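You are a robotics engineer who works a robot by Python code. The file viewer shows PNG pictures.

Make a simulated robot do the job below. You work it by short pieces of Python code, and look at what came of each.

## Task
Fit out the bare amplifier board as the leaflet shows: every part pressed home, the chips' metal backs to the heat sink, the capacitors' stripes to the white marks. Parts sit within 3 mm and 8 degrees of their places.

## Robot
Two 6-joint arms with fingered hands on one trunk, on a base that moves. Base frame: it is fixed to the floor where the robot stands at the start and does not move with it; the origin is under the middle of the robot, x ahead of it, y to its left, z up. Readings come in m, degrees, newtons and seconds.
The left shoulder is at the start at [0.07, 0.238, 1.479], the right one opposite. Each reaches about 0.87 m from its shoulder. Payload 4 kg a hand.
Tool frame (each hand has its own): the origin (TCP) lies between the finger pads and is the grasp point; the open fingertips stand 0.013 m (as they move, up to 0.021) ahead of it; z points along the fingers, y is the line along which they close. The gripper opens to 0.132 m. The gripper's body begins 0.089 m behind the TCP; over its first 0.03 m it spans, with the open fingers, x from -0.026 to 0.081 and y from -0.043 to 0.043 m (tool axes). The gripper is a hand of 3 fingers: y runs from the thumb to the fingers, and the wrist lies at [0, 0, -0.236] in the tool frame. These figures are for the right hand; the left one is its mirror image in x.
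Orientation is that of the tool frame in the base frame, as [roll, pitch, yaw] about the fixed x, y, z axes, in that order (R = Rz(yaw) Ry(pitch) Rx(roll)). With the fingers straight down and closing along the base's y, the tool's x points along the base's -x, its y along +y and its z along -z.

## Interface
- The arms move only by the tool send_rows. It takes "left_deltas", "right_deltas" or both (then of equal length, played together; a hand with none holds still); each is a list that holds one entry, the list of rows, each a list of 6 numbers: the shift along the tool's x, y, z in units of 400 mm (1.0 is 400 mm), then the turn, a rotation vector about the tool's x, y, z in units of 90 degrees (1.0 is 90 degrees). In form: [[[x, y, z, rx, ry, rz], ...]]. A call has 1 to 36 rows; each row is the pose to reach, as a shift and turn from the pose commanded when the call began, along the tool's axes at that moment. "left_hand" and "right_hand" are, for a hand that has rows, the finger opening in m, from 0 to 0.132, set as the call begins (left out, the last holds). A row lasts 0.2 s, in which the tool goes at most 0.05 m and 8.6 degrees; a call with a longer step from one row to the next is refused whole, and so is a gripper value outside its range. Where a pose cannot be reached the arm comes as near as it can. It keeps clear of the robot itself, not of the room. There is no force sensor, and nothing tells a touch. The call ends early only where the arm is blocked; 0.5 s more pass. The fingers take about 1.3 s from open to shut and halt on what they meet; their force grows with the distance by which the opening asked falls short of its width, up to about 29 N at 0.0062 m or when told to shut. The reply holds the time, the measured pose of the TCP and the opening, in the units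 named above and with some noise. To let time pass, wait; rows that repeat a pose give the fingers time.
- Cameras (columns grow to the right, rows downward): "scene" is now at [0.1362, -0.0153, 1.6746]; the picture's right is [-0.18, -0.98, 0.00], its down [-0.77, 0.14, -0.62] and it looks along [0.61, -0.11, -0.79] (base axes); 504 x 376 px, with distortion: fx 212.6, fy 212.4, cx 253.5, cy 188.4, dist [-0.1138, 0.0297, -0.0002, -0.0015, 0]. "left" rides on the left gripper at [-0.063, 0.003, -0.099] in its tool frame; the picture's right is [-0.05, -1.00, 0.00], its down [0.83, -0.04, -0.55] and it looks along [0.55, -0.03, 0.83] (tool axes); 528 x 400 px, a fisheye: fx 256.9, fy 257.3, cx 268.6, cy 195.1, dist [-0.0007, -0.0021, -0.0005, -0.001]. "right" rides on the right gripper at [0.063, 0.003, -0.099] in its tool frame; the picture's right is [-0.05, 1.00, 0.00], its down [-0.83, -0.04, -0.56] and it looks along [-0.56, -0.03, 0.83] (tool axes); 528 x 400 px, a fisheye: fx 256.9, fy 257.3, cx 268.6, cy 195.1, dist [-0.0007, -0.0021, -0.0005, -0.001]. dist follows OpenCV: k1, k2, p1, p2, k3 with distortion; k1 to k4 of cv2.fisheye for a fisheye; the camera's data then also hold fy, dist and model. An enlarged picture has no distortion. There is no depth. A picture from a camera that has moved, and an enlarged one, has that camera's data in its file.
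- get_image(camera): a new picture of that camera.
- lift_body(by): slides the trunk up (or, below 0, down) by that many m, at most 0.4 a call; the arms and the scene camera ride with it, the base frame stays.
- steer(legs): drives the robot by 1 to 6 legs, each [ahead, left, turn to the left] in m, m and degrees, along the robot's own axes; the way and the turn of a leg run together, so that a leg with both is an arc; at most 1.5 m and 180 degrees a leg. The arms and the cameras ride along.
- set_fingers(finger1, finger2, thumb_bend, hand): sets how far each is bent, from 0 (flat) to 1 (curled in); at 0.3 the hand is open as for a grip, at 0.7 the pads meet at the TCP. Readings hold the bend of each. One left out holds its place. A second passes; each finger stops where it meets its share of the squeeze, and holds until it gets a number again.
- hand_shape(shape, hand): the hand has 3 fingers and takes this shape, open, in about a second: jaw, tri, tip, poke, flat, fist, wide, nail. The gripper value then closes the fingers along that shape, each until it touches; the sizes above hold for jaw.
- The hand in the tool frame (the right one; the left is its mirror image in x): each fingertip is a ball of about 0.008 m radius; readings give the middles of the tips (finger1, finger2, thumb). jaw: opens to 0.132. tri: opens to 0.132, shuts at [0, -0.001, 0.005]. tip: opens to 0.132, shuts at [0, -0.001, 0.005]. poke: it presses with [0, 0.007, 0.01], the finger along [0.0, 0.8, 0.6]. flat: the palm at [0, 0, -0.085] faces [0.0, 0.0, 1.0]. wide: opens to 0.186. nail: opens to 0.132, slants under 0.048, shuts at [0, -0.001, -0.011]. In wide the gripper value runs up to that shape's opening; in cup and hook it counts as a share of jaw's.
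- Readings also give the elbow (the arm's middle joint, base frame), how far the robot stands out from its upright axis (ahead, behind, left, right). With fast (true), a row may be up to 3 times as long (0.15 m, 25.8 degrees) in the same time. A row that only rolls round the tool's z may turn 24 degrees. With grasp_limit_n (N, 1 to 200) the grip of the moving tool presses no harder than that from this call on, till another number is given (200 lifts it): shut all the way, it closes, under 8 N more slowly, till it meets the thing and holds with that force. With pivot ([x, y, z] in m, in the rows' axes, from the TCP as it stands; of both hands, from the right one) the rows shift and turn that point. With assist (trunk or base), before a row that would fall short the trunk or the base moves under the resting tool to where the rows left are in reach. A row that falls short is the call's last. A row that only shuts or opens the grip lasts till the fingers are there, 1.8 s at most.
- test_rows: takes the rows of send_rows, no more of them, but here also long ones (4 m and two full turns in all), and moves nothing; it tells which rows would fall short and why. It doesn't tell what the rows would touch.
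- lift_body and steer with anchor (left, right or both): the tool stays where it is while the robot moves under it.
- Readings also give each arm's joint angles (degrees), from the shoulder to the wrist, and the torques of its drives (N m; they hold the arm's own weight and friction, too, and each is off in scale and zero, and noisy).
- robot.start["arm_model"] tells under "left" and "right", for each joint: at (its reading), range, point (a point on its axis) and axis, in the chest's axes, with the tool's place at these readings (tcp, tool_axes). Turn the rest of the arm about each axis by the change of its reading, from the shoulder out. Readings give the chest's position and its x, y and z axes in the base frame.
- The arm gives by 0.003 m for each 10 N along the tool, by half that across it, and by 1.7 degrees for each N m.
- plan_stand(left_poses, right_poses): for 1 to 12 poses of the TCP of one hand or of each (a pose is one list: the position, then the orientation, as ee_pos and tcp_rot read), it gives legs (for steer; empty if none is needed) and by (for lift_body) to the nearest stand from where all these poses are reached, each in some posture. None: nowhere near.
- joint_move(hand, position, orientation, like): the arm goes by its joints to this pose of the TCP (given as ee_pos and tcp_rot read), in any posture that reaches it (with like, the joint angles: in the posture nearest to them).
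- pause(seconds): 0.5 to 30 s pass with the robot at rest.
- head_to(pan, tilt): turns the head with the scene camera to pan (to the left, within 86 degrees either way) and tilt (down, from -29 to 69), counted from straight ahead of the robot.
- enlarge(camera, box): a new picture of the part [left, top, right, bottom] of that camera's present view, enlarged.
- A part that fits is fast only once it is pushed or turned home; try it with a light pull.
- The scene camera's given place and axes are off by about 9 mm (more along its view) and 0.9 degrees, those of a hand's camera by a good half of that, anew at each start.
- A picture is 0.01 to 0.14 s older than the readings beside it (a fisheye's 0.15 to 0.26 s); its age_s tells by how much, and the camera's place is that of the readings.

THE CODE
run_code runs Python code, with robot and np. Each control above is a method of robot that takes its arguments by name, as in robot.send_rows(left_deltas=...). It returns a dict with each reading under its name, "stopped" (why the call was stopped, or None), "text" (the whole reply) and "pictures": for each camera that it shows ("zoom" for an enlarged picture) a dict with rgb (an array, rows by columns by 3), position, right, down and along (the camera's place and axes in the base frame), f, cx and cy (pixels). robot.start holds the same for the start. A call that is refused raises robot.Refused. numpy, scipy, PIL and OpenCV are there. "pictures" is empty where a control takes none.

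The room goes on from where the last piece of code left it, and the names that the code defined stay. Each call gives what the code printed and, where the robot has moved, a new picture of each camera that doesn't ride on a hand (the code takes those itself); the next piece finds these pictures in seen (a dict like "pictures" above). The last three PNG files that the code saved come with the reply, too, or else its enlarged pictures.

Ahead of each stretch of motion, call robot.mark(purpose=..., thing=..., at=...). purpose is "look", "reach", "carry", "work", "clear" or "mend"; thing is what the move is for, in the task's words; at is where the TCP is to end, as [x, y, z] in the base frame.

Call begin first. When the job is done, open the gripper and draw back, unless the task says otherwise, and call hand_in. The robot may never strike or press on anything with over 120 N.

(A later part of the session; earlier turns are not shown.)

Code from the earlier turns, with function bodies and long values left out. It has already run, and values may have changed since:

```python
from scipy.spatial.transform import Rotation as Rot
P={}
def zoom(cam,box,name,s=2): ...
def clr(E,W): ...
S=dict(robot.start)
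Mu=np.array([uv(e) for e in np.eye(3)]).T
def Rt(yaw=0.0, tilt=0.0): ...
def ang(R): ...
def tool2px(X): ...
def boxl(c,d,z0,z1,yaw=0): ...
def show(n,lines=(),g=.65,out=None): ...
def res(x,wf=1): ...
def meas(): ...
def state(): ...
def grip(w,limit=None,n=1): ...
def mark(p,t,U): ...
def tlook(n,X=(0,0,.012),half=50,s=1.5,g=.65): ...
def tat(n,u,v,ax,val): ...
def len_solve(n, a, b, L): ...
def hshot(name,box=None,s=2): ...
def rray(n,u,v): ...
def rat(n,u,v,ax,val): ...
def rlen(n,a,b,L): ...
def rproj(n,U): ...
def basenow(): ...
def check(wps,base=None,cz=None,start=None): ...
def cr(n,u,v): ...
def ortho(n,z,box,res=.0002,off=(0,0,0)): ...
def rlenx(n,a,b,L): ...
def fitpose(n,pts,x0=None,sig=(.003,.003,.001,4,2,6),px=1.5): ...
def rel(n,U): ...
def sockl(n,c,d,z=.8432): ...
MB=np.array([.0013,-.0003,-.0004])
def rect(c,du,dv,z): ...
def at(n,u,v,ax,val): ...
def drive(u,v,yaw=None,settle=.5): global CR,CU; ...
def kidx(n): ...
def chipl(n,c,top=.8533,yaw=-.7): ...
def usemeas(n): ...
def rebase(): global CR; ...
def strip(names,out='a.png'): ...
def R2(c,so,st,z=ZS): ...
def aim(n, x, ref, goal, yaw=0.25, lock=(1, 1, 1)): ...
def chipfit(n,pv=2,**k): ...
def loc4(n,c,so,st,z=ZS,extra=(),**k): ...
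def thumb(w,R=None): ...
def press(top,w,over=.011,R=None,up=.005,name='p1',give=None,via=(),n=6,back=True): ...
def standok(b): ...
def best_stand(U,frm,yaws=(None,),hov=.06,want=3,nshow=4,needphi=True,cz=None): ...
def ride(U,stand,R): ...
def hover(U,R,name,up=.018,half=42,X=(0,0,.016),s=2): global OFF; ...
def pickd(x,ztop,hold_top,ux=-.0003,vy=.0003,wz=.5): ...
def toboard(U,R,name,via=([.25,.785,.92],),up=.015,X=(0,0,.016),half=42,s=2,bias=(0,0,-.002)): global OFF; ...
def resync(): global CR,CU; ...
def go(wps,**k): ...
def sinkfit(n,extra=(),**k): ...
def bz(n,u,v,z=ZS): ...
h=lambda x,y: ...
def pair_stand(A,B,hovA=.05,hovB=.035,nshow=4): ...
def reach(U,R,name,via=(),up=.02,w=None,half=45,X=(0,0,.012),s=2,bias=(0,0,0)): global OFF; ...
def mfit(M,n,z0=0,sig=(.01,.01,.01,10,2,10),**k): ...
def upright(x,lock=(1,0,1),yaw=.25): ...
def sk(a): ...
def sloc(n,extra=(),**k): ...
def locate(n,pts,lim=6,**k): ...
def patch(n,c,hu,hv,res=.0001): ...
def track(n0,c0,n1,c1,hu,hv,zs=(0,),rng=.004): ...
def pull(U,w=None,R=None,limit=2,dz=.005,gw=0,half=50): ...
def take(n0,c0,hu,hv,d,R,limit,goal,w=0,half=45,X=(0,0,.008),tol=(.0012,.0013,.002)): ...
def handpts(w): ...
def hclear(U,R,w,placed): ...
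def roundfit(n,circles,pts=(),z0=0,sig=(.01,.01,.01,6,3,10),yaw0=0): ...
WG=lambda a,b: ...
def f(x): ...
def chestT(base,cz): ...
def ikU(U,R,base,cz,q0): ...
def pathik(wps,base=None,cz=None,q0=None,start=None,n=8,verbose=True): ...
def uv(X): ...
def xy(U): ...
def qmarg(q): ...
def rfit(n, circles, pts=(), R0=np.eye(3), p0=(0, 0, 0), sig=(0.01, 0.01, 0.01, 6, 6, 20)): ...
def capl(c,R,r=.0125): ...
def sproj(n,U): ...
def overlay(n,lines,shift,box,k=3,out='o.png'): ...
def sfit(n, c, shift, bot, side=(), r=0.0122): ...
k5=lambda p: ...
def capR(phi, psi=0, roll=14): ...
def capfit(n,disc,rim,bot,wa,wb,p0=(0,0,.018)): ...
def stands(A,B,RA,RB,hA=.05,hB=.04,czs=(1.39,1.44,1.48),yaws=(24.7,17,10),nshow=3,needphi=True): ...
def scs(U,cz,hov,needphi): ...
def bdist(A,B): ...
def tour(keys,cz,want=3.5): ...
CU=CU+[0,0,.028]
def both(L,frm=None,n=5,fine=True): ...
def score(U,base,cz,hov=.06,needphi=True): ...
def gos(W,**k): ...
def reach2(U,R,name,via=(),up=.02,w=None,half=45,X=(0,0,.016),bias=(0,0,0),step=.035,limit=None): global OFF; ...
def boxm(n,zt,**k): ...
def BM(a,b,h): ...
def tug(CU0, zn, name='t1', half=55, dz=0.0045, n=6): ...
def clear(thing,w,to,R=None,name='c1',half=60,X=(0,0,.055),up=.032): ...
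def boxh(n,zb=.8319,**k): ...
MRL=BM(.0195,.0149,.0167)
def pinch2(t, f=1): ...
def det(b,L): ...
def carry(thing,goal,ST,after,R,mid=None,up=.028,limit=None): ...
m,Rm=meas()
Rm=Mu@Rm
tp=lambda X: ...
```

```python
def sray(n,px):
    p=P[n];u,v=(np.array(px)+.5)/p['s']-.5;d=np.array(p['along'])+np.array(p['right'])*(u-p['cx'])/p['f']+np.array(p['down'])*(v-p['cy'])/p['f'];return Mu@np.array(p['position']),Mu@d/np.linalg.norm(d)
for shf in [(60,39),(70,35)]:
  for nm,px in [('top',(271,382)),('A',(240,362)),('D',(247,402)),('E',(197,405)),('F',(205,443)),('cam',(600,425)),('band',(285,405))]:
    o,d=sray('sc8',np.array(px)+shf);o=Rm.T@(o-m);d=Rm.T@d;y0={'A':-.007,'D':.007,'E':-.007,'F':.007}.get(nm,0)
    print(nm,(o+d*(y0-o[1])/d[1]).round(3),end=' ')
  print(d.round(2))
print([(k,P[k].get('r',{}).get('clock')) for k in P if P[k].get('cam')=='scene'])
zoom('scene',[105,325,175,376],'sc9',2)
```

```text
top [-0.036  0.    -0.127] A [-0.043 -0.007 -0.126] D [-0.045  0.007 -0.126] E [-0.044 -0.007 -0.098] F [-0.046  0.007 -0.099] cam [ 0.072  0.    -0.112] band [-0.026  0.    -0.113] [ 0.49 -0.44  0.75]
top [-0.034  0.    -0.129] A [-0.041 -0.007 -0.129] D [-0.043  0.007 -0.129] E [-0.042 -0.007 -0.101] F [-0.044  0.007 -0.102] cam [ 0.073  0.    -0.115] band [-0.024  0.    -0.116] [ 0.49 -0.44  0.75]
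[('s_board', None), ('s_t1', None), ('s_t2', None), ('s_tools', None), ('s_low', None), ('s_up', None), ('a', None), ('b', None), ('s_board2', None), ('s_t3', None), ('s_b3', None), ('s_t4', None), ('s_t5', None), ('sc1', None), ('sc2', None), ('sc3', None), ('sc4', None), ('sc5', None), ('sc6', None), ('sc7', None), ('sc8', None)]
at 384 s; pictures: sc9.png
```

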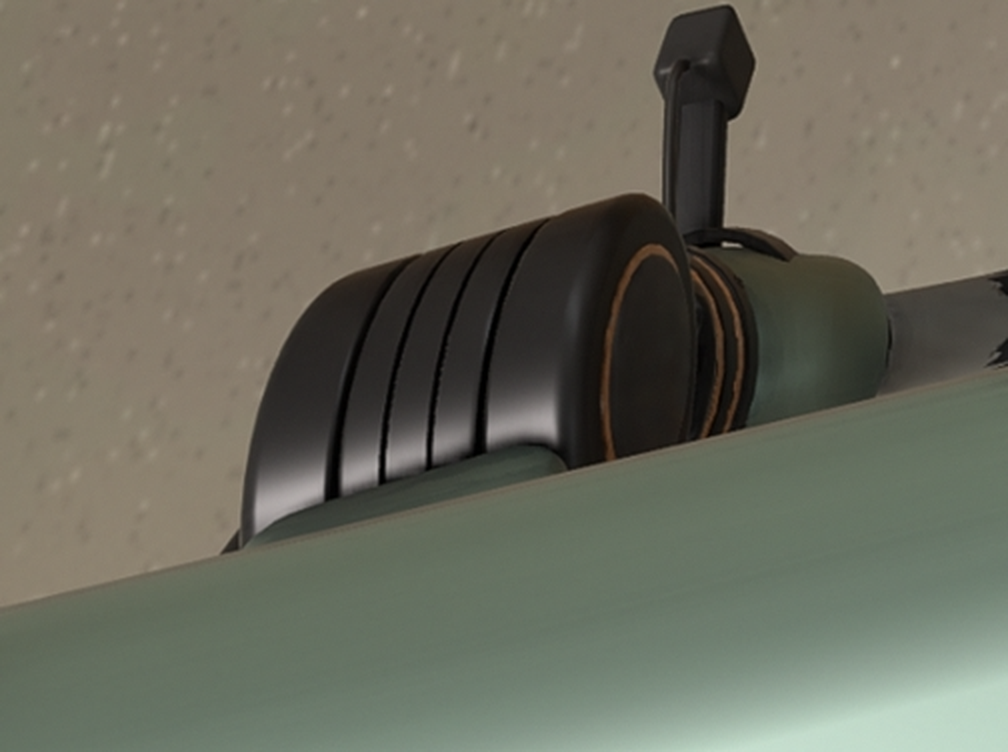

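```python
P['e3']['T']=P['e4']['T']
print('wall foot',bz('e3',776,100,.8245),bz('e3',762,300,.8245),'wall top',[bz('e3',795,100,z_).round(4) for z_ in (.832,.838)])
TRAY={'floor':((.25,.5,.8),(.8,.9,.8245)),'wall':((.25,.512,.8),(.8,.5215,.838)),'wood':((.008,.608,.8),(.2,.684,.89)),'lwall':((.255,.51,.8),(.265,.89,.838))}
for nm,u_,a,b in [('h0',.300,.023,.01),('h1',.3595,.025,.011),('h2',.4215,.024,.018),('h3',.483,.023,.01),('h4',.547,.024,.0183),('h5',.609,.024,.018),('h6',.671,.023,.01)]: TRAY[nm]=((u_-a/2,.572-b/2,.8),(u_+a/2,.572+b/2,.8318))
for nm,u_,a,b,zt in [('gA',.2994,.017,.008,.848),('oA',.3607,.018,.013,.849),('f3',.4221,.019,.0065,.848),('gB',.4839,.017,.008,.848),('oB',.5478,.018,.013,.849),('f1',.6096,.019,.0065,.848),('tone',.6713,.03,.006,.854)]:
    TRAY[nm]=((u_-a/2,.6458-b/2,.8),(u_+a/2,.6458+b/2,zt));TRAY['h'+nm]=((u_-a/2-.002,.6458-b/2-.002,.8),(u_+a/2+.002,.6458+b/2+.002,.8318))
BODY=np.array([(x_,y_,z_,.012) for x_ in(-.016,.016) for y_ in(-.031,0,.031) for z_ in(-.098,-.125)]+[(-.046,y_,-.098,0) for y_ in(-.01,.01)]+[(-.06,y_,-.119,0) for y_ in(-.012,.012)]+[(.081,y_,z_,0) for y_ in(-.015,.015) for z_ in(-.095,-.125)]+[(0,0,-.165,.036),(0,0,-.236,.06)])
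def tclear(U,R,w,O=TRAY,n=3):
    H=np.vstack([handpts(w),BODY]);p=H[:,:3]@(Mu@R).T+U;res={}
    for k,(lo,hi) in O.items(): d=np.linalg.norm(np.maximum(0,np.maximum(np.array(lo)-p,p-np.array(hi))),axis=1)-H[:,3];res[k]=(d.min(),d.argmin())
    return ' '.join(f'{k}:{res[k][0]*1000:.1f}#{res[k][1]}' for k in sorted(res,key=lambda k:res[k][0])[:n])
def Rp2(psi,lean,a=24,pre=-2):
    return Mu.T@Rot.from_euler('zyz',[a,lean,psi],degrees=True).as_matrix()@Mu@Rt(0,pre)
PC=np.array([-.0061,0,.0043])
def Up2(C,R): return np.array(C)-Mu@R@PC
Ra=Rp2(-36.6,0);Ua=Up2((.5786,.6246,.8357),Ra);print('pick',ang(Ra),tclear(Ua,Ra,.019),tclear(Ua,Ra,.01))
for u0 in (.503,.44):
    Rb=Rp2(-180,-66);Ub=Up2((u0+.0062,.58,.8245+.0137),Rb);print('set',u0,tclear(Ub,Rb,.019))
    Rc2=Rp2(0,-62);Uc2=Up2((u0+.0065,.58,.835),Rc2);print('pick2',tclear(Uc2,Rc2,.019))
    Rd=Rp2(0,28);Ud=Up2((.547,.5716,.8421),Rd);print('holder',tclear(Ud,Rd,.019))
    pathik([(Ua,Ra),(Ua+[-.02,-.02,.05],Rp2(-60,0)),(Ub+[0,0,.04],Rp2(-130,-30)),(Ub,Rb),(Ub+[0,0,.05],Rp2(-130,-30)),(Ub+[0,0,.05],Rp2(-60,-30)),(Uc2,Rc2),(Ud+[0,0,.03],Rp2(0,0)),(Ud,Rd)],n=5)
```

```text
wall foot [0.5938 0.5165] [0.5032 0.5184] wall top [array([0.5946, 0.5115]), array([0.5948, 0.5145])]
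pick [-12.5987  -1.9919   0.2199] f1:1.0#5 hf1:1.9#0 floor:2.5#0 f1:1.9#5 floor:2.6#0 hf1:3.6#0
set 0.503 wall:3.3#13 floor:3.6#0 h4:6.7#6
pick2 floor:0.4#0 gB:9.2#13 h3:9.4#43
holder floor:-1.1#21 h4:1.3#21 h5:14.7#26
 at [0.585 0.623 0.84 ] q [ -11.   47.    0.   85.   49.  -78. -161.] err 0.0 clr 0.385 elbow [0.601 0.33  1.172]
 at [0.565 0.603 0.89 ] q [ -20.   59.    0.   99.   58.  -76. -125.] err 0.0 clr 0.379 elbow [0.644 0.318 1.225]
 at [0.511 0.577 0.885] q [  -3.   45.    0.   79.   68. -101.  -70.] err 0.0 clr 0.395 elbow [0.588 0.358 1.165]
 at [0.511 0.577 0.845] q [  17.   39.    0.   11.   97. -102.  -82.] err 1.5 clr 0.403 elbow [0.55  0.433 1.164]
 at [0.511 0.577 0.895] q [  -3.   47.    0.   80.   70. -101.  -69.] err 0.0 clr 0.396 elbow [0.594 0.357 1.171]
 at [0.511 0.577 0.895] q [  -1.   31.    0.   92.   25. -115. -133.] err 25.8 clr 0.28 elbow [0.527 0.352 1.118]
 at [0.508 0.583 0.842] q [  -4.   -2.    0.   76.  -62.  -94. -184.] err 0.0 clr 0.099 elbow [0.358 0.303 1.071]
 at [0.554 0.574 0.873] q [ -25.   57.    0.  103.   53.  -74. -181.] err 0.0 clr 0.359 elbow [0.642 0.3   1.222]
 at [0.554 0.574 0.843] q [ -21.   55.    0.   78.   90.  -68. -217.] err 0.0 clr 0.461 elbow [0.636 0.309 1.212]
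 min [ -27.   -2.    0.   11.  -62. -115. -217.] max [ 17.  60.   0. 106.  98. -64. -69.] maxstep 28.0 err 28.8 clr 0.099
set 0.44 wall:3.3#13 floor:3.6#0 h2:5.7#0
pick2 floor:0.4#0 h2:6.4#43 oA:9.1#17
holder floor:-1.1#21 h4:1.3#21 h5:14.7#26
 at [0.585 0.623 0.84 ] q [ -11.   47.    0.   85.   49.  -78. -161.] err 0.0 clr 0.385 elbow [0.601 0.33  1.172]
 at [0.565 0.603 0.89 ] q [ -20.   59.    0.   99.   58.  -76. -125.] err 0.0 clr 0.379 elbow [0.644 0.318 1.225]
 at [0.448 0.577 0.885] q [  -2.   38.    0.   86.   63. -104.  -63.] err 0.0 clr 0.333 elbow [0.559 0.354 1.139]
 at [0.448 0.577 0.845] q [ -3.  38.   0.  46. 110. -90. -64.] err 0.0 clr 0.437 elbow [0.559 0.348 1.138]
 at [0.448 0.577 0.895] q [  -2.   39.    0.   88.   64. -104.  -62.] err 0.0 clr 0.335 elbow [0.565 0.353 1.143]
 at [0.448 0.577 0.895] q [  -1.   22.    0.   96.   18. -115. -131.] err 42.8 clr 0.227 elbow [0.484 0.343 1.095]
 at [0.445 0.583 0.842] q [  -1.  -10.    0.   72.  -69.  -95. -181.] err 0.0 clr 0.041 elbow [0.311 0.31  1.076]
 at [0.554 0.574 0.873] q [ -25.   57.    0.  103.   53.  -74. -181.] err 0.0 clr 0.359 elbow [0.642 0.3   1.222]
 at [0.554 0.574 0.843] q [ -21.   55.    0.   78.   90.  -68. -217.] err 0.0 clr 0.461 elbow [0.636 0.309 1.212]
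 min [ -27.  -10.    0.   46.  -69. -115. -217.] max [  5.  60.   0. 107. 110. -64. -60.] maxstep 35.0 err 42.8 clr 0.041
at 384 s; pictures: none, as the robot has not moved
```

```python
TRAY['wall']=((.25,.512,.8),(.8,.5185,.836))
u0=.526;v0=.578
Rb=Rp2(-2,-66);Ub=Up2((u0-.0062,v0,.8245+.0137),Rb);print('set',tclear(Ub,Rb,.019,n=4))
Rc2=Rp2(-182,-62);Uc2=Up2((u0-.0065,v0,.8355),Rc2);print('pick2',tclear(Uc2,Rc2,.019,n=4))
Rd=Rp2(-180.7,28);Ud=Up2((.547,.5716,.8425),Rd);print('holder',tclear(Ud,Rd,.019))
poses=[(Ua,Ra,[-11,47,0,85,49,-78,-161]),(Ub,Rb,[-4,0,0,76,-62,-94,-170]),(Ub+[0,0,.03],Rp2(-15,-35),[-4,20,0,90,-10,-105,-160]),(Uc2,Rc2,[0,40,0,40,100,-95,-70]),(Ud,Rd,[-10,20,0,95,0,-105,0]),(np.array([.547,.5716,.875]),Rt(-180,0),[-25,57,0,103,53,-74,25])]
out=[]
for yy in (11,16,21,26,31):
  for u_ in (.12,.15,.18,.21,.24,.27):
    for v_ in (.06,.09,.12,.15,.18):
        b=np.array([u_,v_,yy])
        if not standok(b): continue
        ms=[];qs=[]
        for U,R_,q0 in poses:
            q,e,E,W=ikU(U,R_,b,1.393,q0);ms.append(round(float(min(qmarg(q),q[1]+12,(80-q[1])/2,(clr(E,W)-.02)*500) if e<.1 else -50),1));qs.append(q.round(0))
            if ms[-1]<-3:break
        out.append((min(ms),ms,b,qs))
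out.sort(key=lambda t:-t[0])
for o in out[:5]: print(o[1],o[2])
for q in out[0][3]: print(q)
```

```text
set floor:3.6#0 gB:5.7#13 hgB:8.1#13 h2:9.5#75
pick2 floor:0.9#0 h4:3.3#3 wall:4.0#13 h6:13.5#77
holder floor:-0.7#21 h4:1.2#21 h3:18.8#25
[17.1, 1.8, 1.3, 18.8, 16.8, 13.7] [ 0.27  0.06 26.  ]
[11.1, 0.6, 2.7, 9.4, 21.1, 1.6] [ 0.24  0.06 31.  ]
[15.5, 0.0, 1.6, 8.9, 19.0, 10.6] [ 0.24  0.06 26.  ]
[13.7, -1.2, 1.1, 17.7, 18.4, 7.7] [ 0.24  0.09 26.  ]
[12.1, -2.0, 2.9, 8.7, 21.5, 3.5] [ 0.21  0.09 26.  ]
[  -5.   46.    0.   78.   48.  -78. -150.]
[  17.    3.    0.   48.  -54. -103. -170.]
[   8.   17.    0.   82.  -12. -113. -171.]
[ -3.  42.   0.  38. 120. -82. -64.]
[ -6.  23.   0.  94.  -2. -98.   2.]
[-19.  53.   0. 100.  50. -77.  34.]
at 384 s; pictures: none, as the robot has not moved
```

```python
def evalY(u0,v0,psi,b,cz=1.393,lean=63):
    Rb=Rp2(psi,-lean);Ub=Up2((u0-.0062,v0,.8245+.0142),Rb);Rc2=Rp2(psi-180,-62);Uc2=Up2((u0-.0065,v0,.8358),Rc2)
    poses=[(Ub,Rb,[-4,0,0,76,-62,-94,-170]),(Ub+[0,0,.02],Rp2(psi-12,-35),[-4,20,0,90,-10,-105,-160]),(Uc2,Rc2,[0,40,0,40,100,-95,-70]),(Ua,Ra,[-11,47,0,85,49,-78,-161]),(Ud,Rd,[-10,20,0,95,0,-105,0]),(np.array([.547,.5716,.875]),Rt(-180,0),[-25,57,0,103,53,-74,25])]
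    ms=[];qs=[]
    for U,R_,q0 in poses:
        q,e,E,W=ikU(U,R_,b,cz,q0);ms.append(round(float(min(qmarg(q),q[1]+12,(80-q[1])/2,(clr(E,W)-.02)*500) if e<.1 else -50),1));qs.append(q.round(0))
        if ms[-1]<0:break
    return ms,qs,tclear(Ub,Rb,.019),tclear(Uc2,Rc2,.019)
for u0,v0,psi in [(.526,.574,-10),(.588,.576,-6),(.588,.572,-14)]:
    out=[]
    for yy in (11,16,21,26):
      for u_ in (.15,.19,.23,.27,.31):
        for v_ in (.10,.14,.18):
            b=np.array([u_,v_,yy])
            if standok(b): r_=evalY(u0,v0,psi,b);out.append((min(r_[0]),b,r_))
    out.sort(key=lambda t:-t[0]);print(u0,v0,psi,out[0][2][2],'|',out[0][2][3])
    for o in out[:4]: print('  ',o[1],o[2][0])
```

```text
0.526 0.574 -10 gB:3.9#15 floor:4.1#0 hgB:8.9#13 | wall:-1.6#13 floor:1.2#0 h4:9.2#3
   [ 0.23  0.1  21.  ] [0.7, 1.4, 18.1, 17.0, 18.2, 13.0]
   [ 0.23  0.1  26.  ] [1.6, 0.7, 16.8, 12.5, 19.3, 5.1]
   [ 0.27  0.1  21.  ] [3.3, 0.4, 19.0, 19.6, 16.1, 17.5]
   [ 0.27  0.1  16.  ] [4.7, -0.0, 21.0, 15.9, 17.6, 23.0]
0.588 0.576 -6 oB:2.3#13 floor:4.1#0 hoB:7.9#13 | wall:0.6#13 floor:1.2#0 h5:6.4#3
   [ 0.23  0.18 26.  ] [-0.1]
   [ 0.19  0.14 26.  ] [-0.3]
   [ 0.27  0.18 26.  ] [-0.8]
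   [ 0.15  0.1  26.  ] [-1.1]
0.588 0.572 -14 oB:0.2#15 floor:4.1#0 h5:7.1#0 | wall:-2.5#12 floor:1.2#0 h5:8.4#42
   [ 0.23  0.1  26.  ] [2.8, 4.5, 16.5, 12.5, 19.3, 5.1]
   [ 0.27  0.1  16.  ] [2.7, 2.6, 19.1, 15.9, 17.6, 23.0]
   [ 0.27  0.1  21.  ] [2.4, 1.2, 17.5, 19.6, 16.1, 17.5]
   [ 0.27  0.1  26.  ] [3.6, 1.2, 16.5, 15.0, 15.9, 10.9]
at 384 s; pictures: none, as the robot has not moved
```

```python
u0=.505;v0=.58
Rb=Rp2(-180,-66);Ub=Up2((u0+.0052,v0,.8245+.0136),Rb);print('set',tclear(Ub,Rb,.019,n=4))
Rc2=Rp2(-180,13);Uc2=Up2((u0+.0065,v0,.8378),Rc2);print('pick2',tclear(Uc2,Rc2,.019,n=4))
Rd=Rp2(-180.7,-64);Ud=Up2((.548,.5716,.8448),Rd);print('holder',tclear(Ud,Rd,.019,n=4))
poses=[(Ua,Ra,[-11,47,0,85,49,-78,-161]),(Ub,Rb,[0,40,0,40,100,-95,-70]),(Uc2,Rc2,[-10,30,0,100,20,-98,-10]),(Ud,Rd,[0,40,0,40,100,-95,-70]),(Ud+[0,0,.02],Rd,[0,40,0,40,100,-95,-70]),(np.array([.547,.5716,.875]),Rt(0,0),[-25,57,0,103,53,-74,-155]),(np.array([.547,.5716,.846]),Rt(0,0),[-25,57,0,103,53,-74,-155])]
out=[]
for yy in (11,16):
  for u_ in (.15,.18,.21,.24,.27):
    for v_ in (.15,.183,.2):
        b=np.array([u_,v_,yy])
        if not standok(b): continue
        ms=[];qs=[]
        for U,R_,q0 in poses:
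            q,e,E,W=ikU(U,R_,b,1.393,q0);ms.append(round(float(min(qmarg(q),q[1]+12,(80-q[1])/2,(clr(E,W)-.02)*500) if e<.1 else -50),1));qs.append(q.round(0))
        out.append((min(ms),ms,b,qs))
out.sort(key=lambda t:-t[0])
for o in out[:6]: print(o[1],o[2])
for q in out[0][3]: print(q)
```

```text
set floor:3.5#0 h4:6.2#6 wall:6.8#13 h3:9.4#0
pick2 floor:0.4#21 h3:4.2#21 h4:14.2#0 gB:21.6#50
holder wall:6.8#13 h4:6.8#0 floor:10.2#0 h6:16.6#77
[19.6, 20.7, 20.9, 18.8, 17.3, 17.2, 17.5] [ 0.24  0.15 16.  ]
[20.6, 20.8, 19.7, 18.6, 16.9, 19.7, 20.1] [ 0.27   0.183 16.   ]
[21.8, 21.5, 19.2, 19.4, 17.9, 20.7, 16.8] [ 0.27  0.15 16.  ]
[19.9, 20.5, 20.2, 18.2, 16.5, 19.0, 21.8] [ 0.27  0.2  16.  ]
[18.0, 20.0, 21.5, 18.0, 16.3, 15.2, 18.6] [ 0.24   0.183 16.   ]
[18.4, 20.7, 22.2, 18.8, 17.2, 16.4, 15.1] [ 0.21  0.2  11.  ]
[  -9.   41.    0.   90.   42.  -83. -151.]
[ -5.  39.   0.  47. 114. -87. -64.]
[-13.  19.   0. 106.   6. -94.  -4.]
[ -8.  42.   0.  46. 117. -87. -65.]
[-13.  45.   0.  54. 121. -85. -62.]
[ -22.   46.    0.  109.   42.  -83. -150.]
[ -20.   40.    0.  105.   38.  -81. -155.]
at 384 s; pictures: none, as the robot has not moved
```

```python
mark('mend','upturned relay',Ua)
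drive(.222,.192,12)
reach2(Ua+[0,0,.024],Ra,'f1',up=.018,w=.018,half=50,X=(-.004,0,.016))
print(S['right_fingertips'])
```

```text
base [ 0.2166  0.1945 12.    ] cmd [0.595  0.6348 0.92  ] meas-cmd mm [ 5.1  3.  -1.7] ang [-2.04  0.03  0.26] w 0.0274 q [-17.7, 58.4, 0.0, 105.6, 55.3, -80.8, -152.7] t 385.9
cmd [0.5782 0.6208 0.8661] meas-cmd mm [ 4.9  2.  -3.1] ang [-12.65  -1.99   0.11] w 0.0175 q [-14.9, 44.9, 0.0, 99.7, 44.4, -83.7, -148.6] t 387.7
TCP [0.5843 0.6225 0.8626]
[[0.0116, 0.0168, 0.0053], [-0.0126, 0.017, 0.0053], [0.0008, -0.018, 0.0039]]
at 388 s; pictures: scene, f1.png
```

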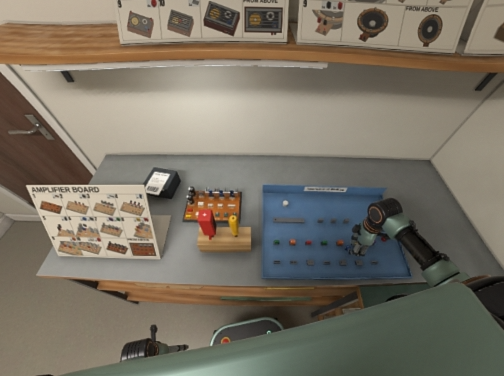

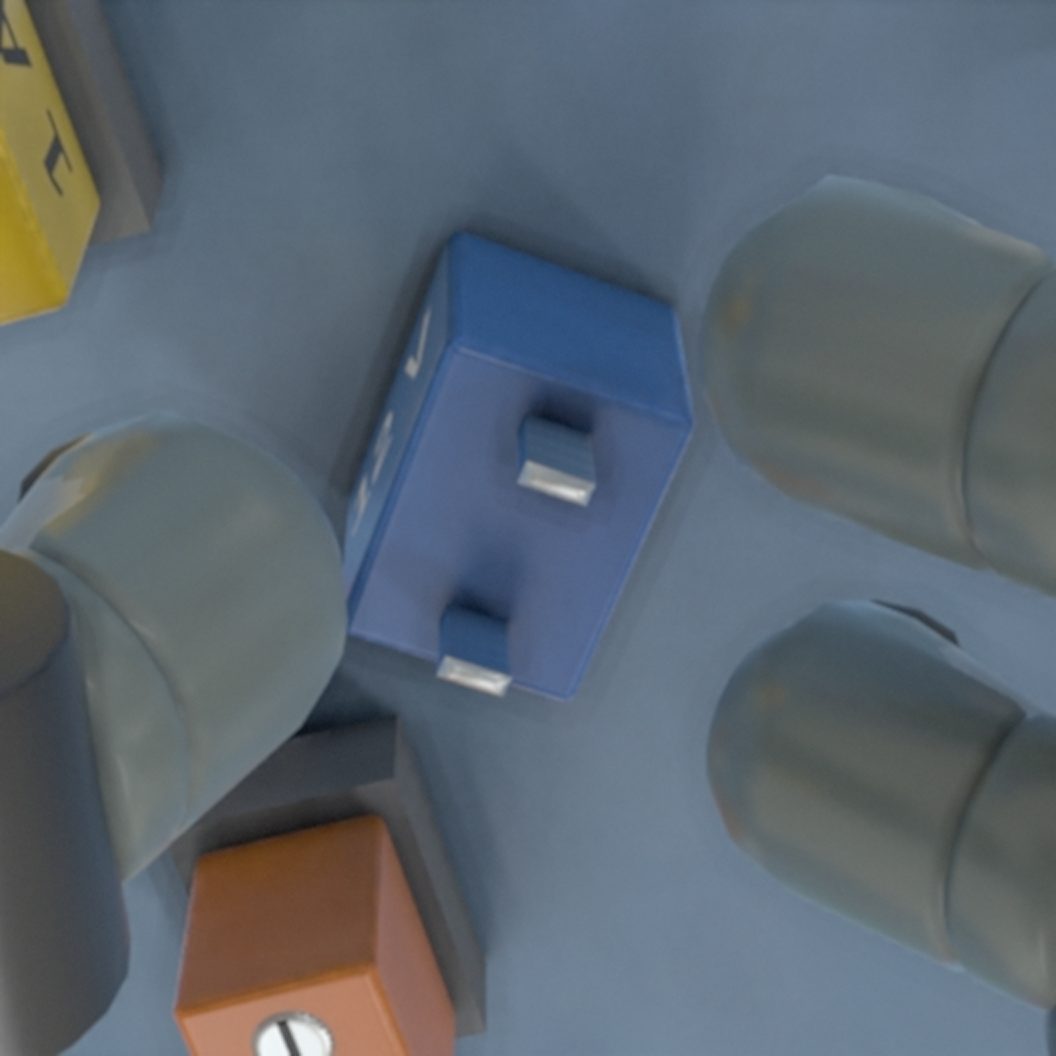

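```python
def bfit(M,n,R0,p0,sig=(.01,.01,.002,3,3,10),**k):
    Mm=np.array([M[a] for a in k],float)@np.array(R0).T;x=fitpose(n,list(zip(Mm,k.values())),[*p0,0,0,0],sig);return x[:3],Rot.from_rotvec(np.radians(x[3:])).as_matrix()@R0
Rz=lambda a:Rot.from_euler('z',a,degrees=True).as_matrix()
T=P['f1']['T'];c0,Rr=bfit(MRL,'f1',Rz(-36.6),(-.006,.002,.8412-T[2]),sig=(.01,.01,.0015,1,1,10),nb=(450,344),nf=(694,426),fb=(345,632),ff=(571,700),lb=(456,232),lf=(675,303))
psi=np.degrees(np.arctan2(Rr[1,0],Rr[0,0]));print(T+c0,psi,'fuse corner',bz('f1',67,303,.848))
Ra=Rp2(psi,0);goal=Mu@Ra@PC+[0,0,.0058];d=c0-goal;print(d)
m0=meas()[0];gos([(CU+d*[1,1,.35],Ra),(CU+d,Ra)],step=.008,blend=.004,hold=2)
tlook('f2',X=(-.004,0,.006),half=50,s=2);usemeas('f2');P['f2']['T']=meas()[0]+MB;print(meas()[0]-m0,goal)
```

```text
f1 pos mm [ -7.62   2.1  -25.05] rot u,v,z [-0.51 -0.85  0.61] rms 2.7750000000000004
[0.5767 0.6246 0.8375] -35.99213555179619 fuse corner [0.6009 0.6415]
[-0.0016  0.001  -0.0266]
cmd [0.5765 0.6217 0.8395] meas-cmd mm [5.7 2.6 0.4] ang [-12.08  -1.74   0.19] w 0.0177 q [-13.3, 40.6, 0.0, 95.4, 40.7, -82.4, -152.5] t 389.4
[-0.0008  0.0015 -0.0231] [-0.006   0.0011  0.0015]
at 389 s; pictures: scene, f2.png
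```

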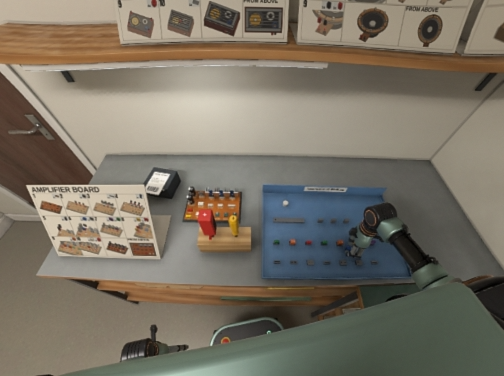

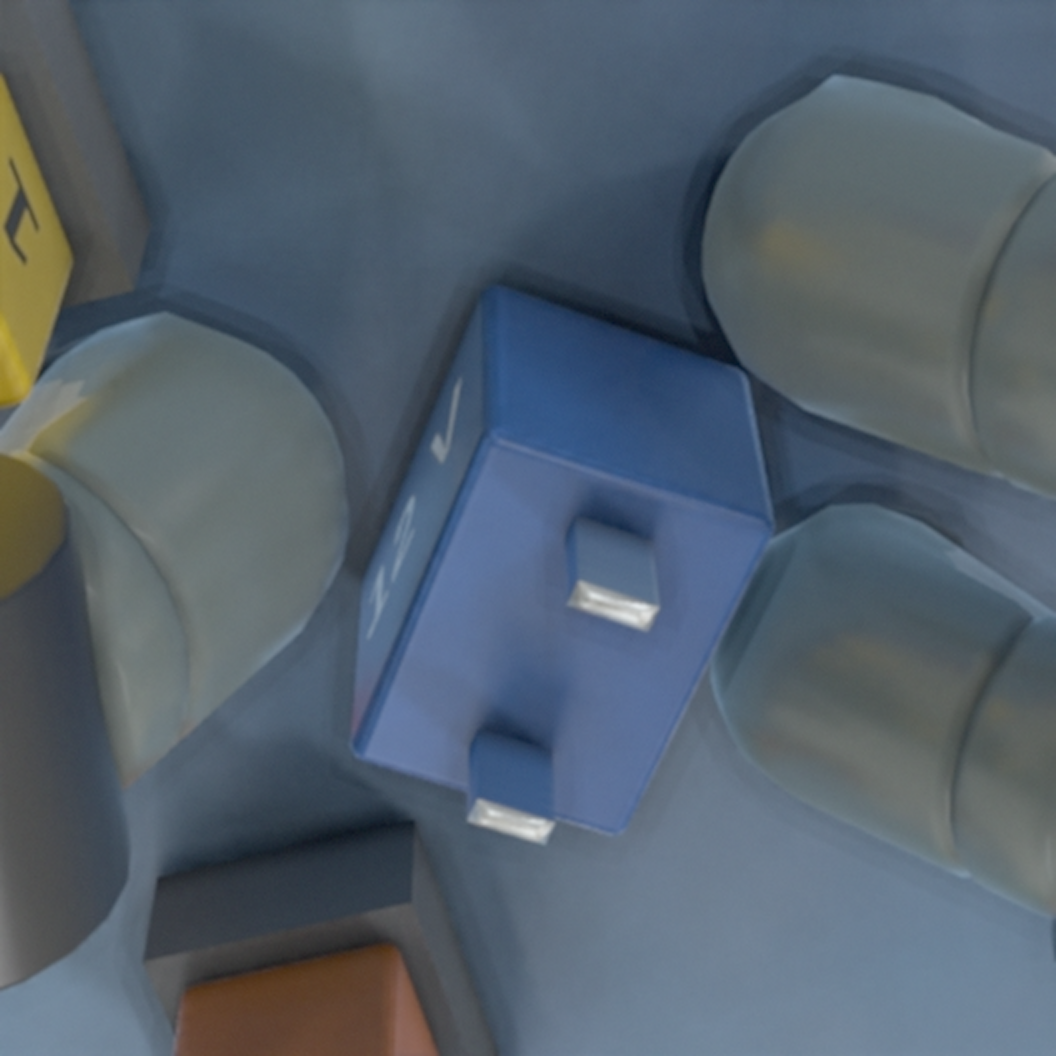

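```python
def tri2(n1,a,n2,b):
    (o1_,d1),(o2_,d2)=rray(n1,*a),rray(n2,*b);o1_=o1_+P[n1]['T'];o2_=o2_+P[n2]['T'];t=np.linalg.lstsq(np.c_[d1,-d2],o2_-o1_,rcond=None)[0];return (o1_+d1*t[0]+o2_+d2*t[1])/2
K1=dict(nb=(450,344),nf=(694,426),fb=(345,632),ff=(571,700),lb=(456,232),lf=(675,303));K2=dict(nb=(485,435),nf=(775,525),fb=(351,753),ff=(623,837),lb=(490,284),lf=(746,368))
for k in K1: print(k,tri2('f1',K1[k],'f2',K2[k]).round(4))
T=P['f2']['T'];c1,Rr=bfit(MRL,'f2',Rz(psi),goal,sig=(.01,.01,.004,1,1,10),**K2);print(T,T+c1,c1-goal,S['right_joint torques'])
for zt in (.839,.8412): boxm('f2',zt,**K2)
```

```text
nb [0.5937 0.6232 0.8491]
nf [0.5853 0.6122 0.8482]
fb [0.5782 0.6341 0.8472]
ff [0.5727 0.6226 0.8513]
lb [0.5936 0.623  0.8333]
lf [0.5872 0.612  0.836 ]
f2 pos mm [-6.2   0.02  1.05] rot u,v,z [-0.39 -0.22 -0.06] rms 2.4899999999999998
[0.5835 0.624  0.8395] [0.5773 0.624  0.8405] [-0.0002 -0.0011 -0.0005] [2.09, 10.62, 0.22, 3.91, 0.18, -0.36, 0.08]
f2 z 0.839 centre [0.5763 0.6243 0.839 ] rel mm [-7.2  0.3 -0.5] size 19.8 15.0 yaw -36.2
  low lb [0.5843 0.6254 0.8122]
  low lf [0.5843 0.612  0.8304]
f2 z 0.8412 centre [0.5777 0.624  0.8412] rel mm [-5.8 -0.   1.7] size 19.4 14.7 yaw -36.2
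  low lb [0.5855 0.6251 0.8149]
  low lf [0.5855 0.6119 0.8327]
at 389 s; pictures: none, as the robot has not moved
```

```python
grip(.007,limit=200,n=2)
tlook('f3',X=(-.004,0,.006),half=50,s=2);usemeas('f3');P['f3']['T']=meas()[0]+MB
```

```text
cmd [0.5765 0.6217 0.8395] meas-cmd mm [ 6.1  2.5 -0.9] ang [-12.16  -1.94   0.19] w 0.0089 q [-13.3, 40.5, 0.0, 95.3, 40.7, -82.5, -152.6] t 390.7
tips [[0.0133, 0.0046, 0.0031], [-0.0117, 0.0128, 0.0045], [-0.0006, -0.0114, 0.0034]] [0.72, 0.67, 0.67]
at 391 s; pictures: scene, f3.png
```

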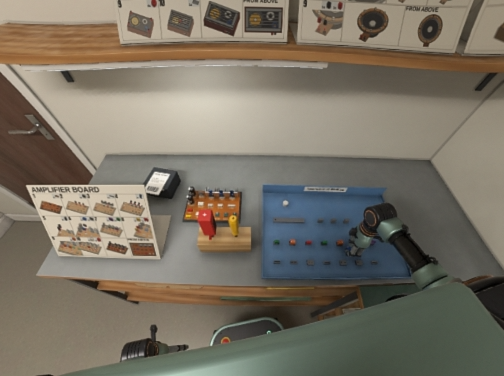

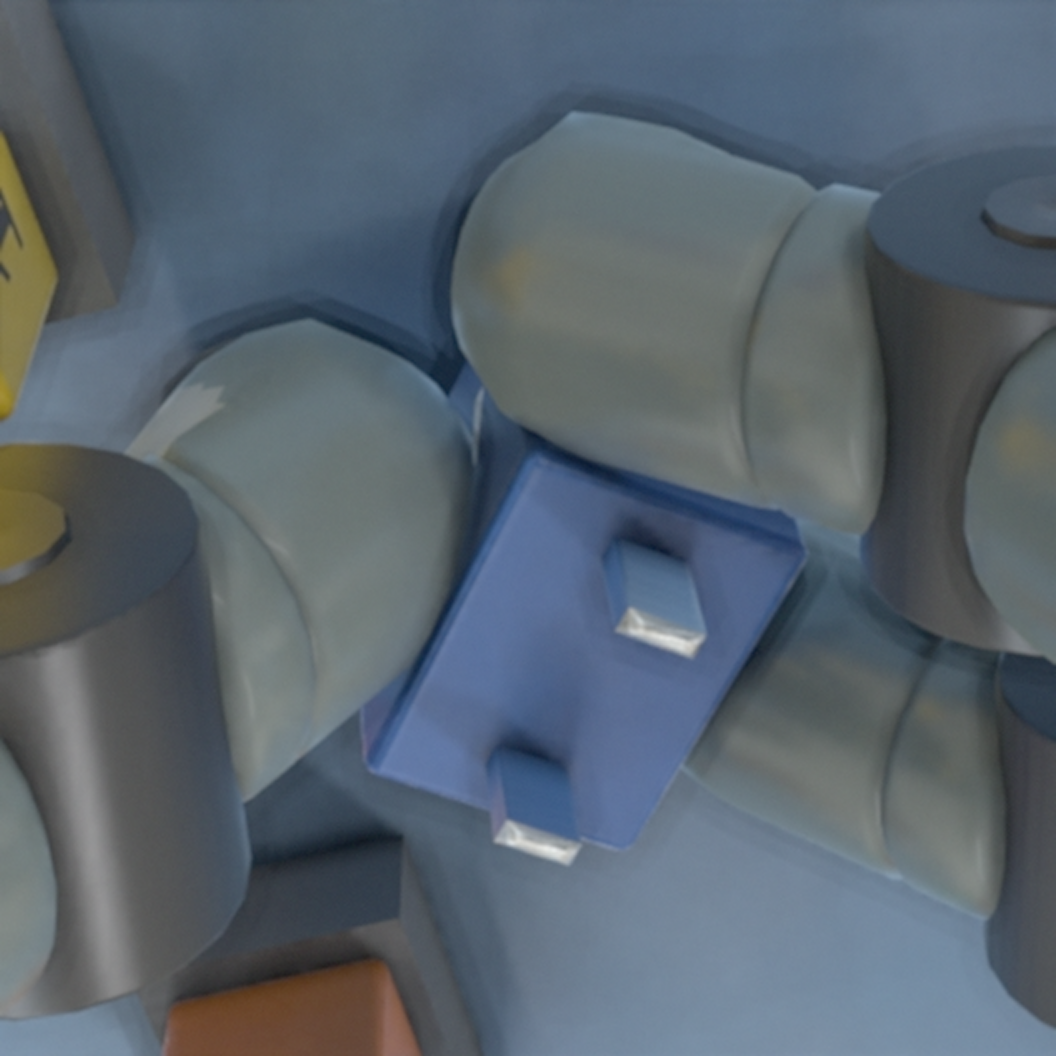

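```python
gos([CU+[0,0,.012],CU+[-.012,-.014,.032]],step=.012,blend=.006,hold=2)
tlook('f4',X=(-.004,0,.006),half=50,s=2);usemeas('f4');P['f4']['T']=meas()[0]+MB;print(S['right_fingertips'])
```

```text
cmd [0.5645 0.6077 0.8715] meas-cmd mm [4.8 4.1 0.5] ang [-12.17  -1.92   0.13] w 0.0089 q [-17.2, 45.3, 0.0, 104.1, 44.2, -84.6, -145.9] t 392.8
[[0.0121, 0.0076, 0.0042], [-0.0116, 0.0118, 0.0056], [0.0006, -0.0128, 0.0038]]
at 393 s; pictures: scene, f4.png
```

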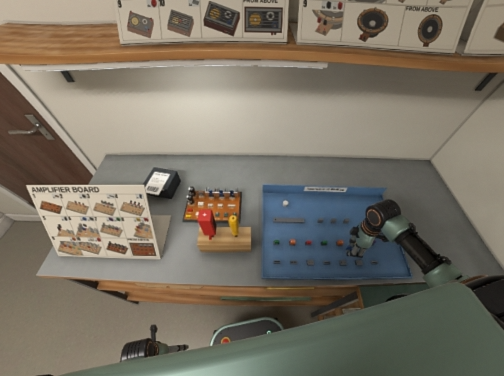

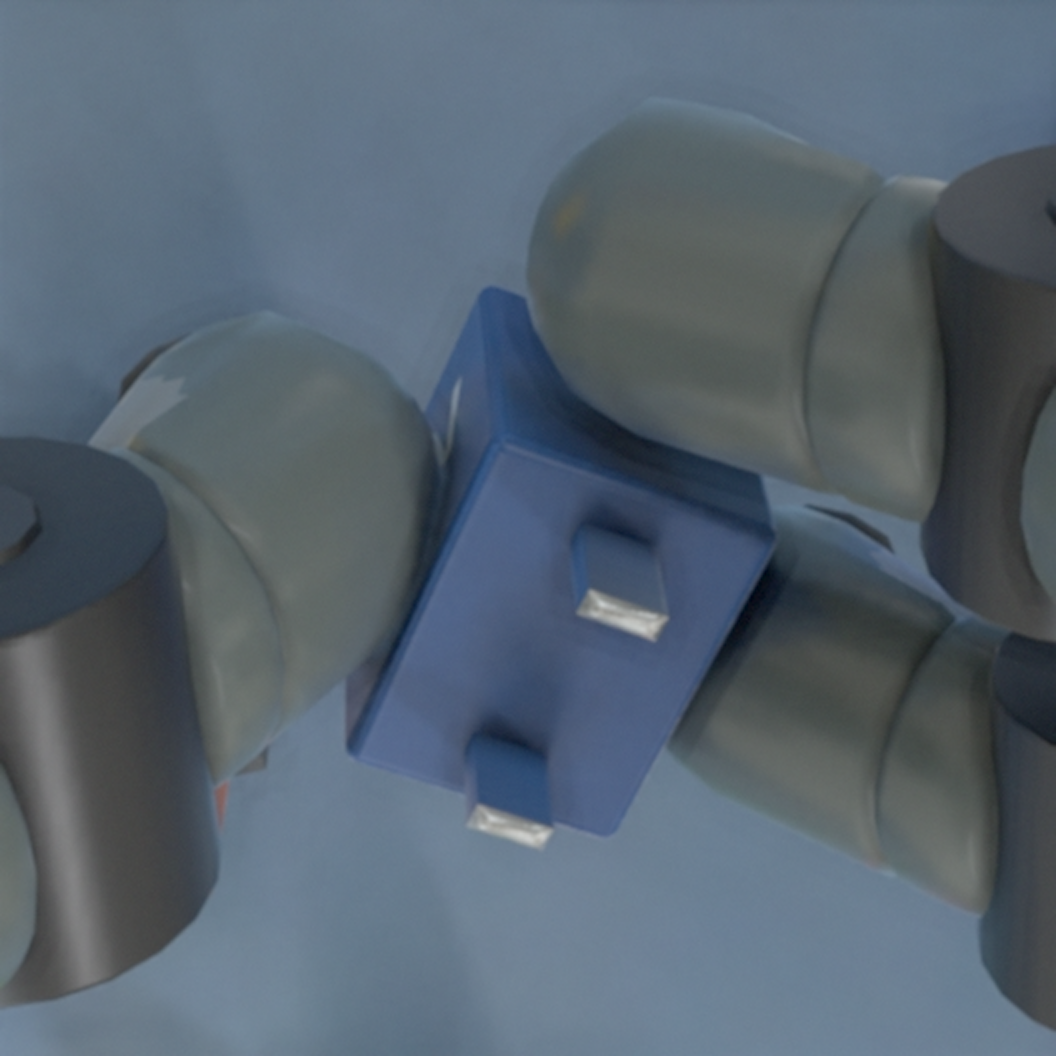

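```python
c4,R4=bfit(MRL,'f4',Rz(psi),c1,sig=(.01,.01,.002,6,6,10),nb=(497,437),nf=(776,535),fb=(346,754),ff=(612,838),lb=(485,284))
Rh=Mu@P['f4']['CR'];PH,RH=Rh.T@c4,Rh.T@R4   # pins' face centre and axes (z toward the pins) in the tool frame
def corners(c,R): return np.array([c+R@[a*.00975,b*.00745,z_] for a in(1,-1) for b in(1,-1) for z_ in(0,-.0167)])
def handfor(c,R): Rt_=R@RH.T;return np.array(c)-Rt_@PH,Mu.T@Rt_
Rpart=Rot.from_euler('yz',[-67,-180],degrees=True).as_matrix();K=corners(np.zeros(3),Rpart);lo=K[K[:,2].argmin()]
cset=np.array([.505-lo[0],.58,.8245-lo[2]]);Ub,Rb=handfor(cset,Rpart);print(Ub,Rpart[:,2],tclear(Ub,Rb,.018,n=4))
rebase0=meas()[0]+MB-CU;OFF=rebase0
W=[(np.array([.545,.595,.875])-OFF,Rp2(-75,-8)),(Ub+[.005,0,.03]-OFF,Rp2(-140,-38)),(Ub+[0,0,.014]-OFF,Rb)]
pathik(W,n=5);print(go(W,test=True,step=.042))
for t_ in np.linspace(0,1,6):
    R_=Rot.from_rotvec(Rot.from_matrix(W[2][1]@W[1][1].T).as_rotvec()*t_).as_matrix()@W[1][1];print(tclear(W[1][0]*(1-t_)+W[2][0]*t_+OFF,R_,.01,n=1),end=' ')
```

```text
f4 pos mm [-6.7   0.19  0.54] rot u,v,z [ 1.57 -0.89 -2.83] rms 1.4249999999999998
[0.5139 0.576  0.8447] [0.9205 0.     0.3907] floor:2.6#0 wall:4.3#13 h4:5.2#5 h5:7.3#75
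 at [0.539 0.591 0.875] q [ -13.   38.    0.  104.   40.  -98. -108.] err 0.0 clr 0.342 elbow [0.632 0.327 1.138]
 at [0.513 0.572 0.875] q [ -7.  42.   0.  81.  76. -98. -59.] err 0.0 clr 0.428 elbow [0.643 0.359 1.151]
 at [0.508 0.572 0.859] q [-14.  41.   0.  57. 119. -85. -65.] err 0.0 clr 0.515 elbow [0.645 0.328 1.148]
 min [ -17.   38.    0.   57.   40. -103. -138.] max [ -6.  44.   0. 105. 119. -85. -59.] maxstep 10.0 err 0.0 clr 0.342
every row is in reach
right fingertips at the last pose, as now bent (base frame): [[0.688, -0.337, 0.87], [0.703, -0.34, 0.852], [0.676, -0.347, 0.851]]
h4:28.3#0 h4:25.3#0 h4:23.0#1 h4:20.3#3 h4:17.3#4 h4:14.9#5
at 393 s; pictures: scene
```

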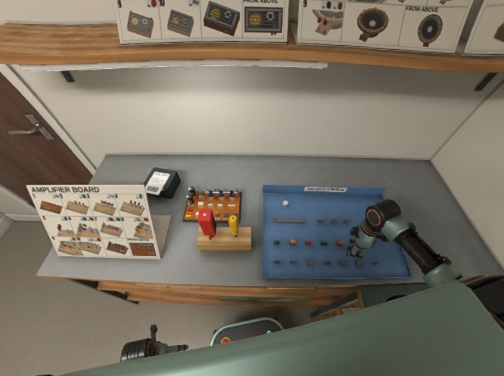

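```python
mark('mend','relay: lay it on its side',Ub)
go(W,step=.042,blend=.02,hold=3)
tlook('f5',X=(-.004,0,.006),half=75,s=2);usemeas('f5');P['f5']['T']=meas()[0]+MB;print(S['right_fingertips'],P['f5']['T'])
```

```text
cmd [0.5078 0.5722 0.8585] meas-cmd mm [ 5.2  3.3 -0.1] ang [-131.4   -87.7    24.83] w 0.0071 q [-12.7, 40.6, 0.0, 56.2, 118.2, -85.7, -65.8] t 398.8
[[0.0127, 0.0096, 0.004], [-0.0119, 0.0135, 0.0057], [-0.0002, -0.0141, 0.0034]] [0.5142 0.5752 0.8581]
at 399 s; pictures: scene, f5.png
```

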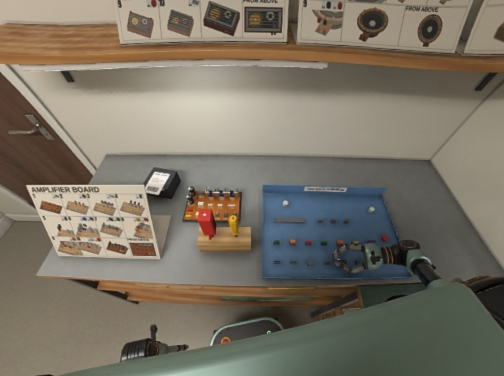

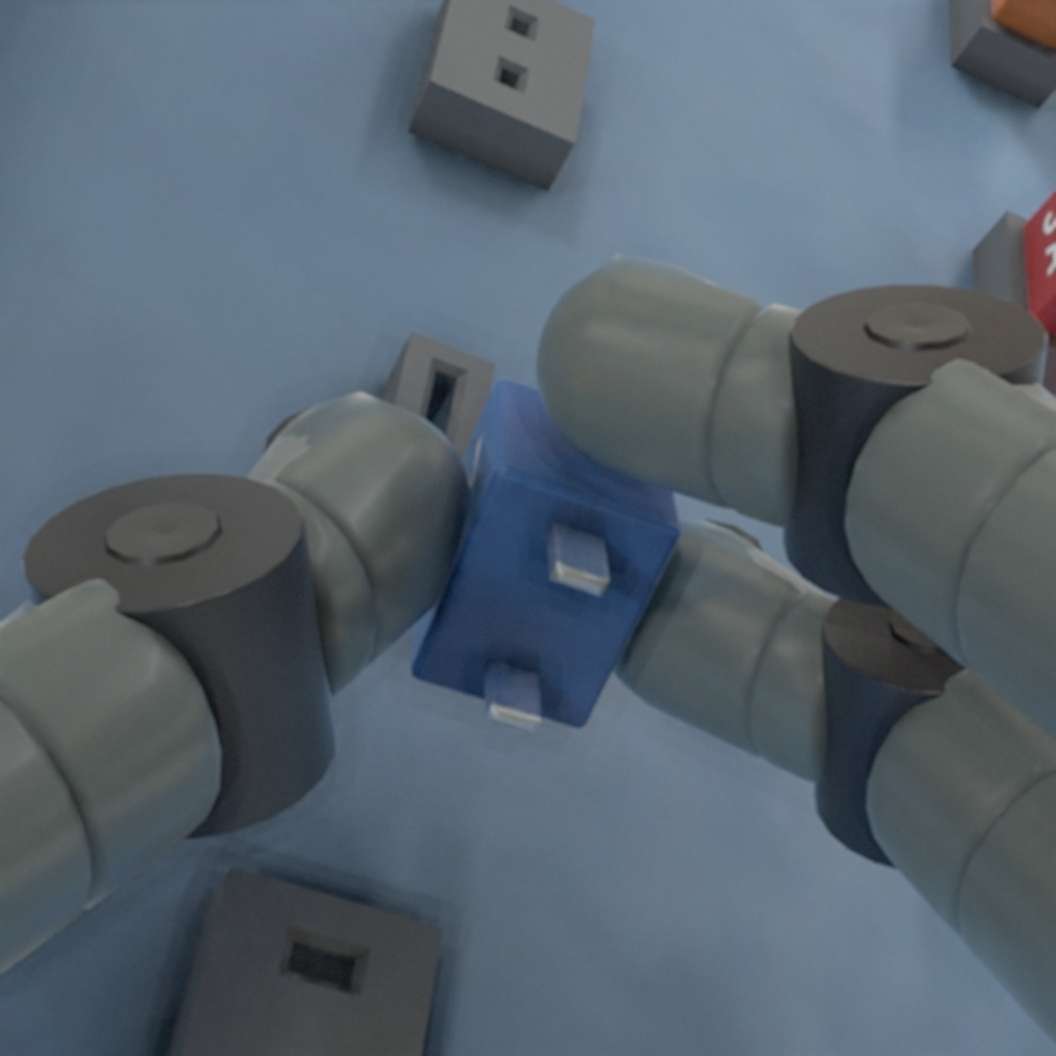

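```python
H4=dict(fl=(.5349,.5623,.8318),bl=(.5351,.5804,.8318),hL=(.5405,.5716,.8318))
T=locate('f5',[(H4['fl'],(231,870)),(H4['bl'],(441,931)),(H4['hL'],(324,962)),((.4334,.5629,.8318),(431,80)),((.4265,.5722,.8318),(511,74))],lim=12)
Rh=Mu@P['f5']['CR'];c5,R5=bfit(MRL,'f5',Rh@RH,Rh@PH,sig=(.003,.003,.003,5,5,5),nb=(490,470),nf=(679,530),fb=(412,675),ff=(584,728),lb=(498,379))
K=corners(T+c5,R5);print(K[np.argsort(K[:,2])[:4]],R5[:,2])
dz=K[:,2].min()-.8245;assert .009<dz<.018 and R5[2,2]<.5
go([CU+[0,0,-dz-.0008]],n=5,hold=2)
tlook('d2',X=(-.004,0,.006),half=75,s=1)
grip(.02,n=3);tlook('d3',X=(-.004,0,.006),half=75,s=1);strip(['d2','d3'])
```

```text
f5 TCP in board frame [0.515  0.5743 0.859 ] minus reading [ 0.8 -0.9  0.9] minus cmd [7.2 2.1 0.5] rms 3.2
f5 pos mm [ 1.85  3.47 -5.26] rot u,v,z [ 4.58  0.   -2.1 ] rms 0.96
[[0.505  0.572  0.8378]
 [0.5055 0.5868 0.8389]
 [0.5204 0.5709 0.8442]
 [0.5209 0.5858 0.8454]] [ 0.9199 -0.0634  0.3871]
cmd [0.5078 0.5722 0.8445] meas-cmd mm [4.5 1.7 0.4] ang [-131.36  -87.69   24.8 ] w 0.008 q [-9.8, 38.8, 0.0, 51.2, 115.7, -87.3, -68.1] t 400.7
cmd [0.5078 0.5722 0.8445] meas-cmd mm [4.6 1.7 0.5] ang [-131.35  -87.49   24.85] w 0.0195 q [-9.8, 38.8, 0.0, 51.2, 115.7, -87.3, -68.1] t 402.0
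tips [[0.0121, 0.0176, 0.0043], [-0.012, 0.0179, 0.0049], [0.0003, -0.0189, 0.004]] [0.64, 0.64, 0.64]
at 402 s; pictures: scene, a.png
```

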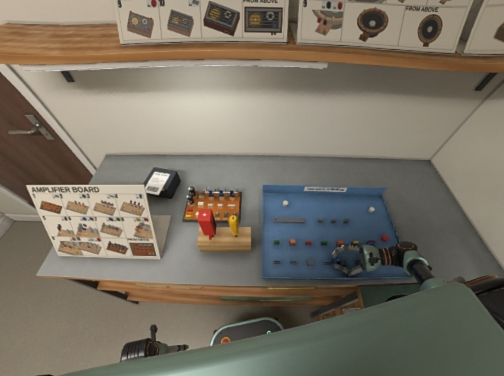

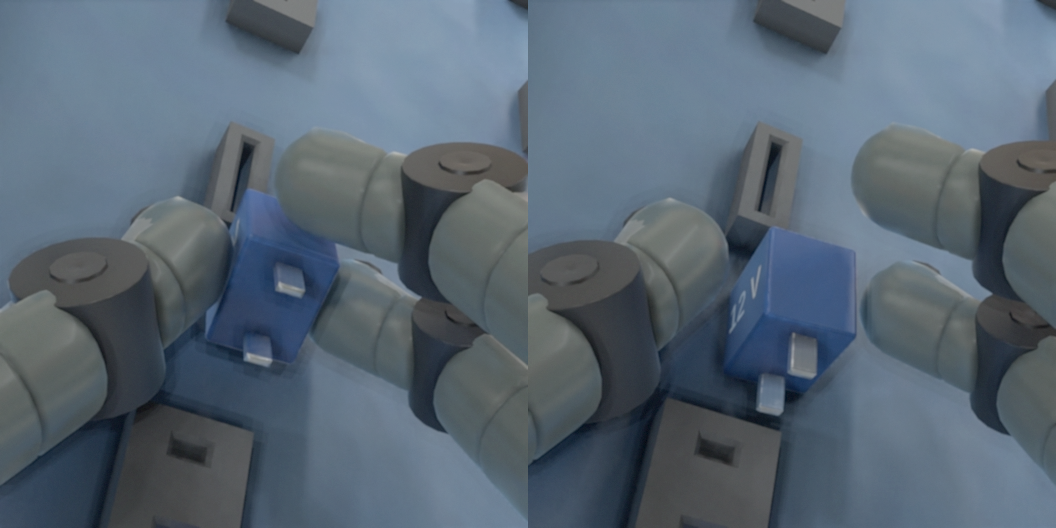

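```python
tlook('f6',X=(-.008,0,.006),half=55,s=2);usemeas('f6');P['f6']['T']=meas()[0]+MB+[.0008,-.0009,.0009];print(P['f6']['T'])
```

```text
[0.5145 0.5727 0.8455]
at 402 s; pictures: f6.png
```

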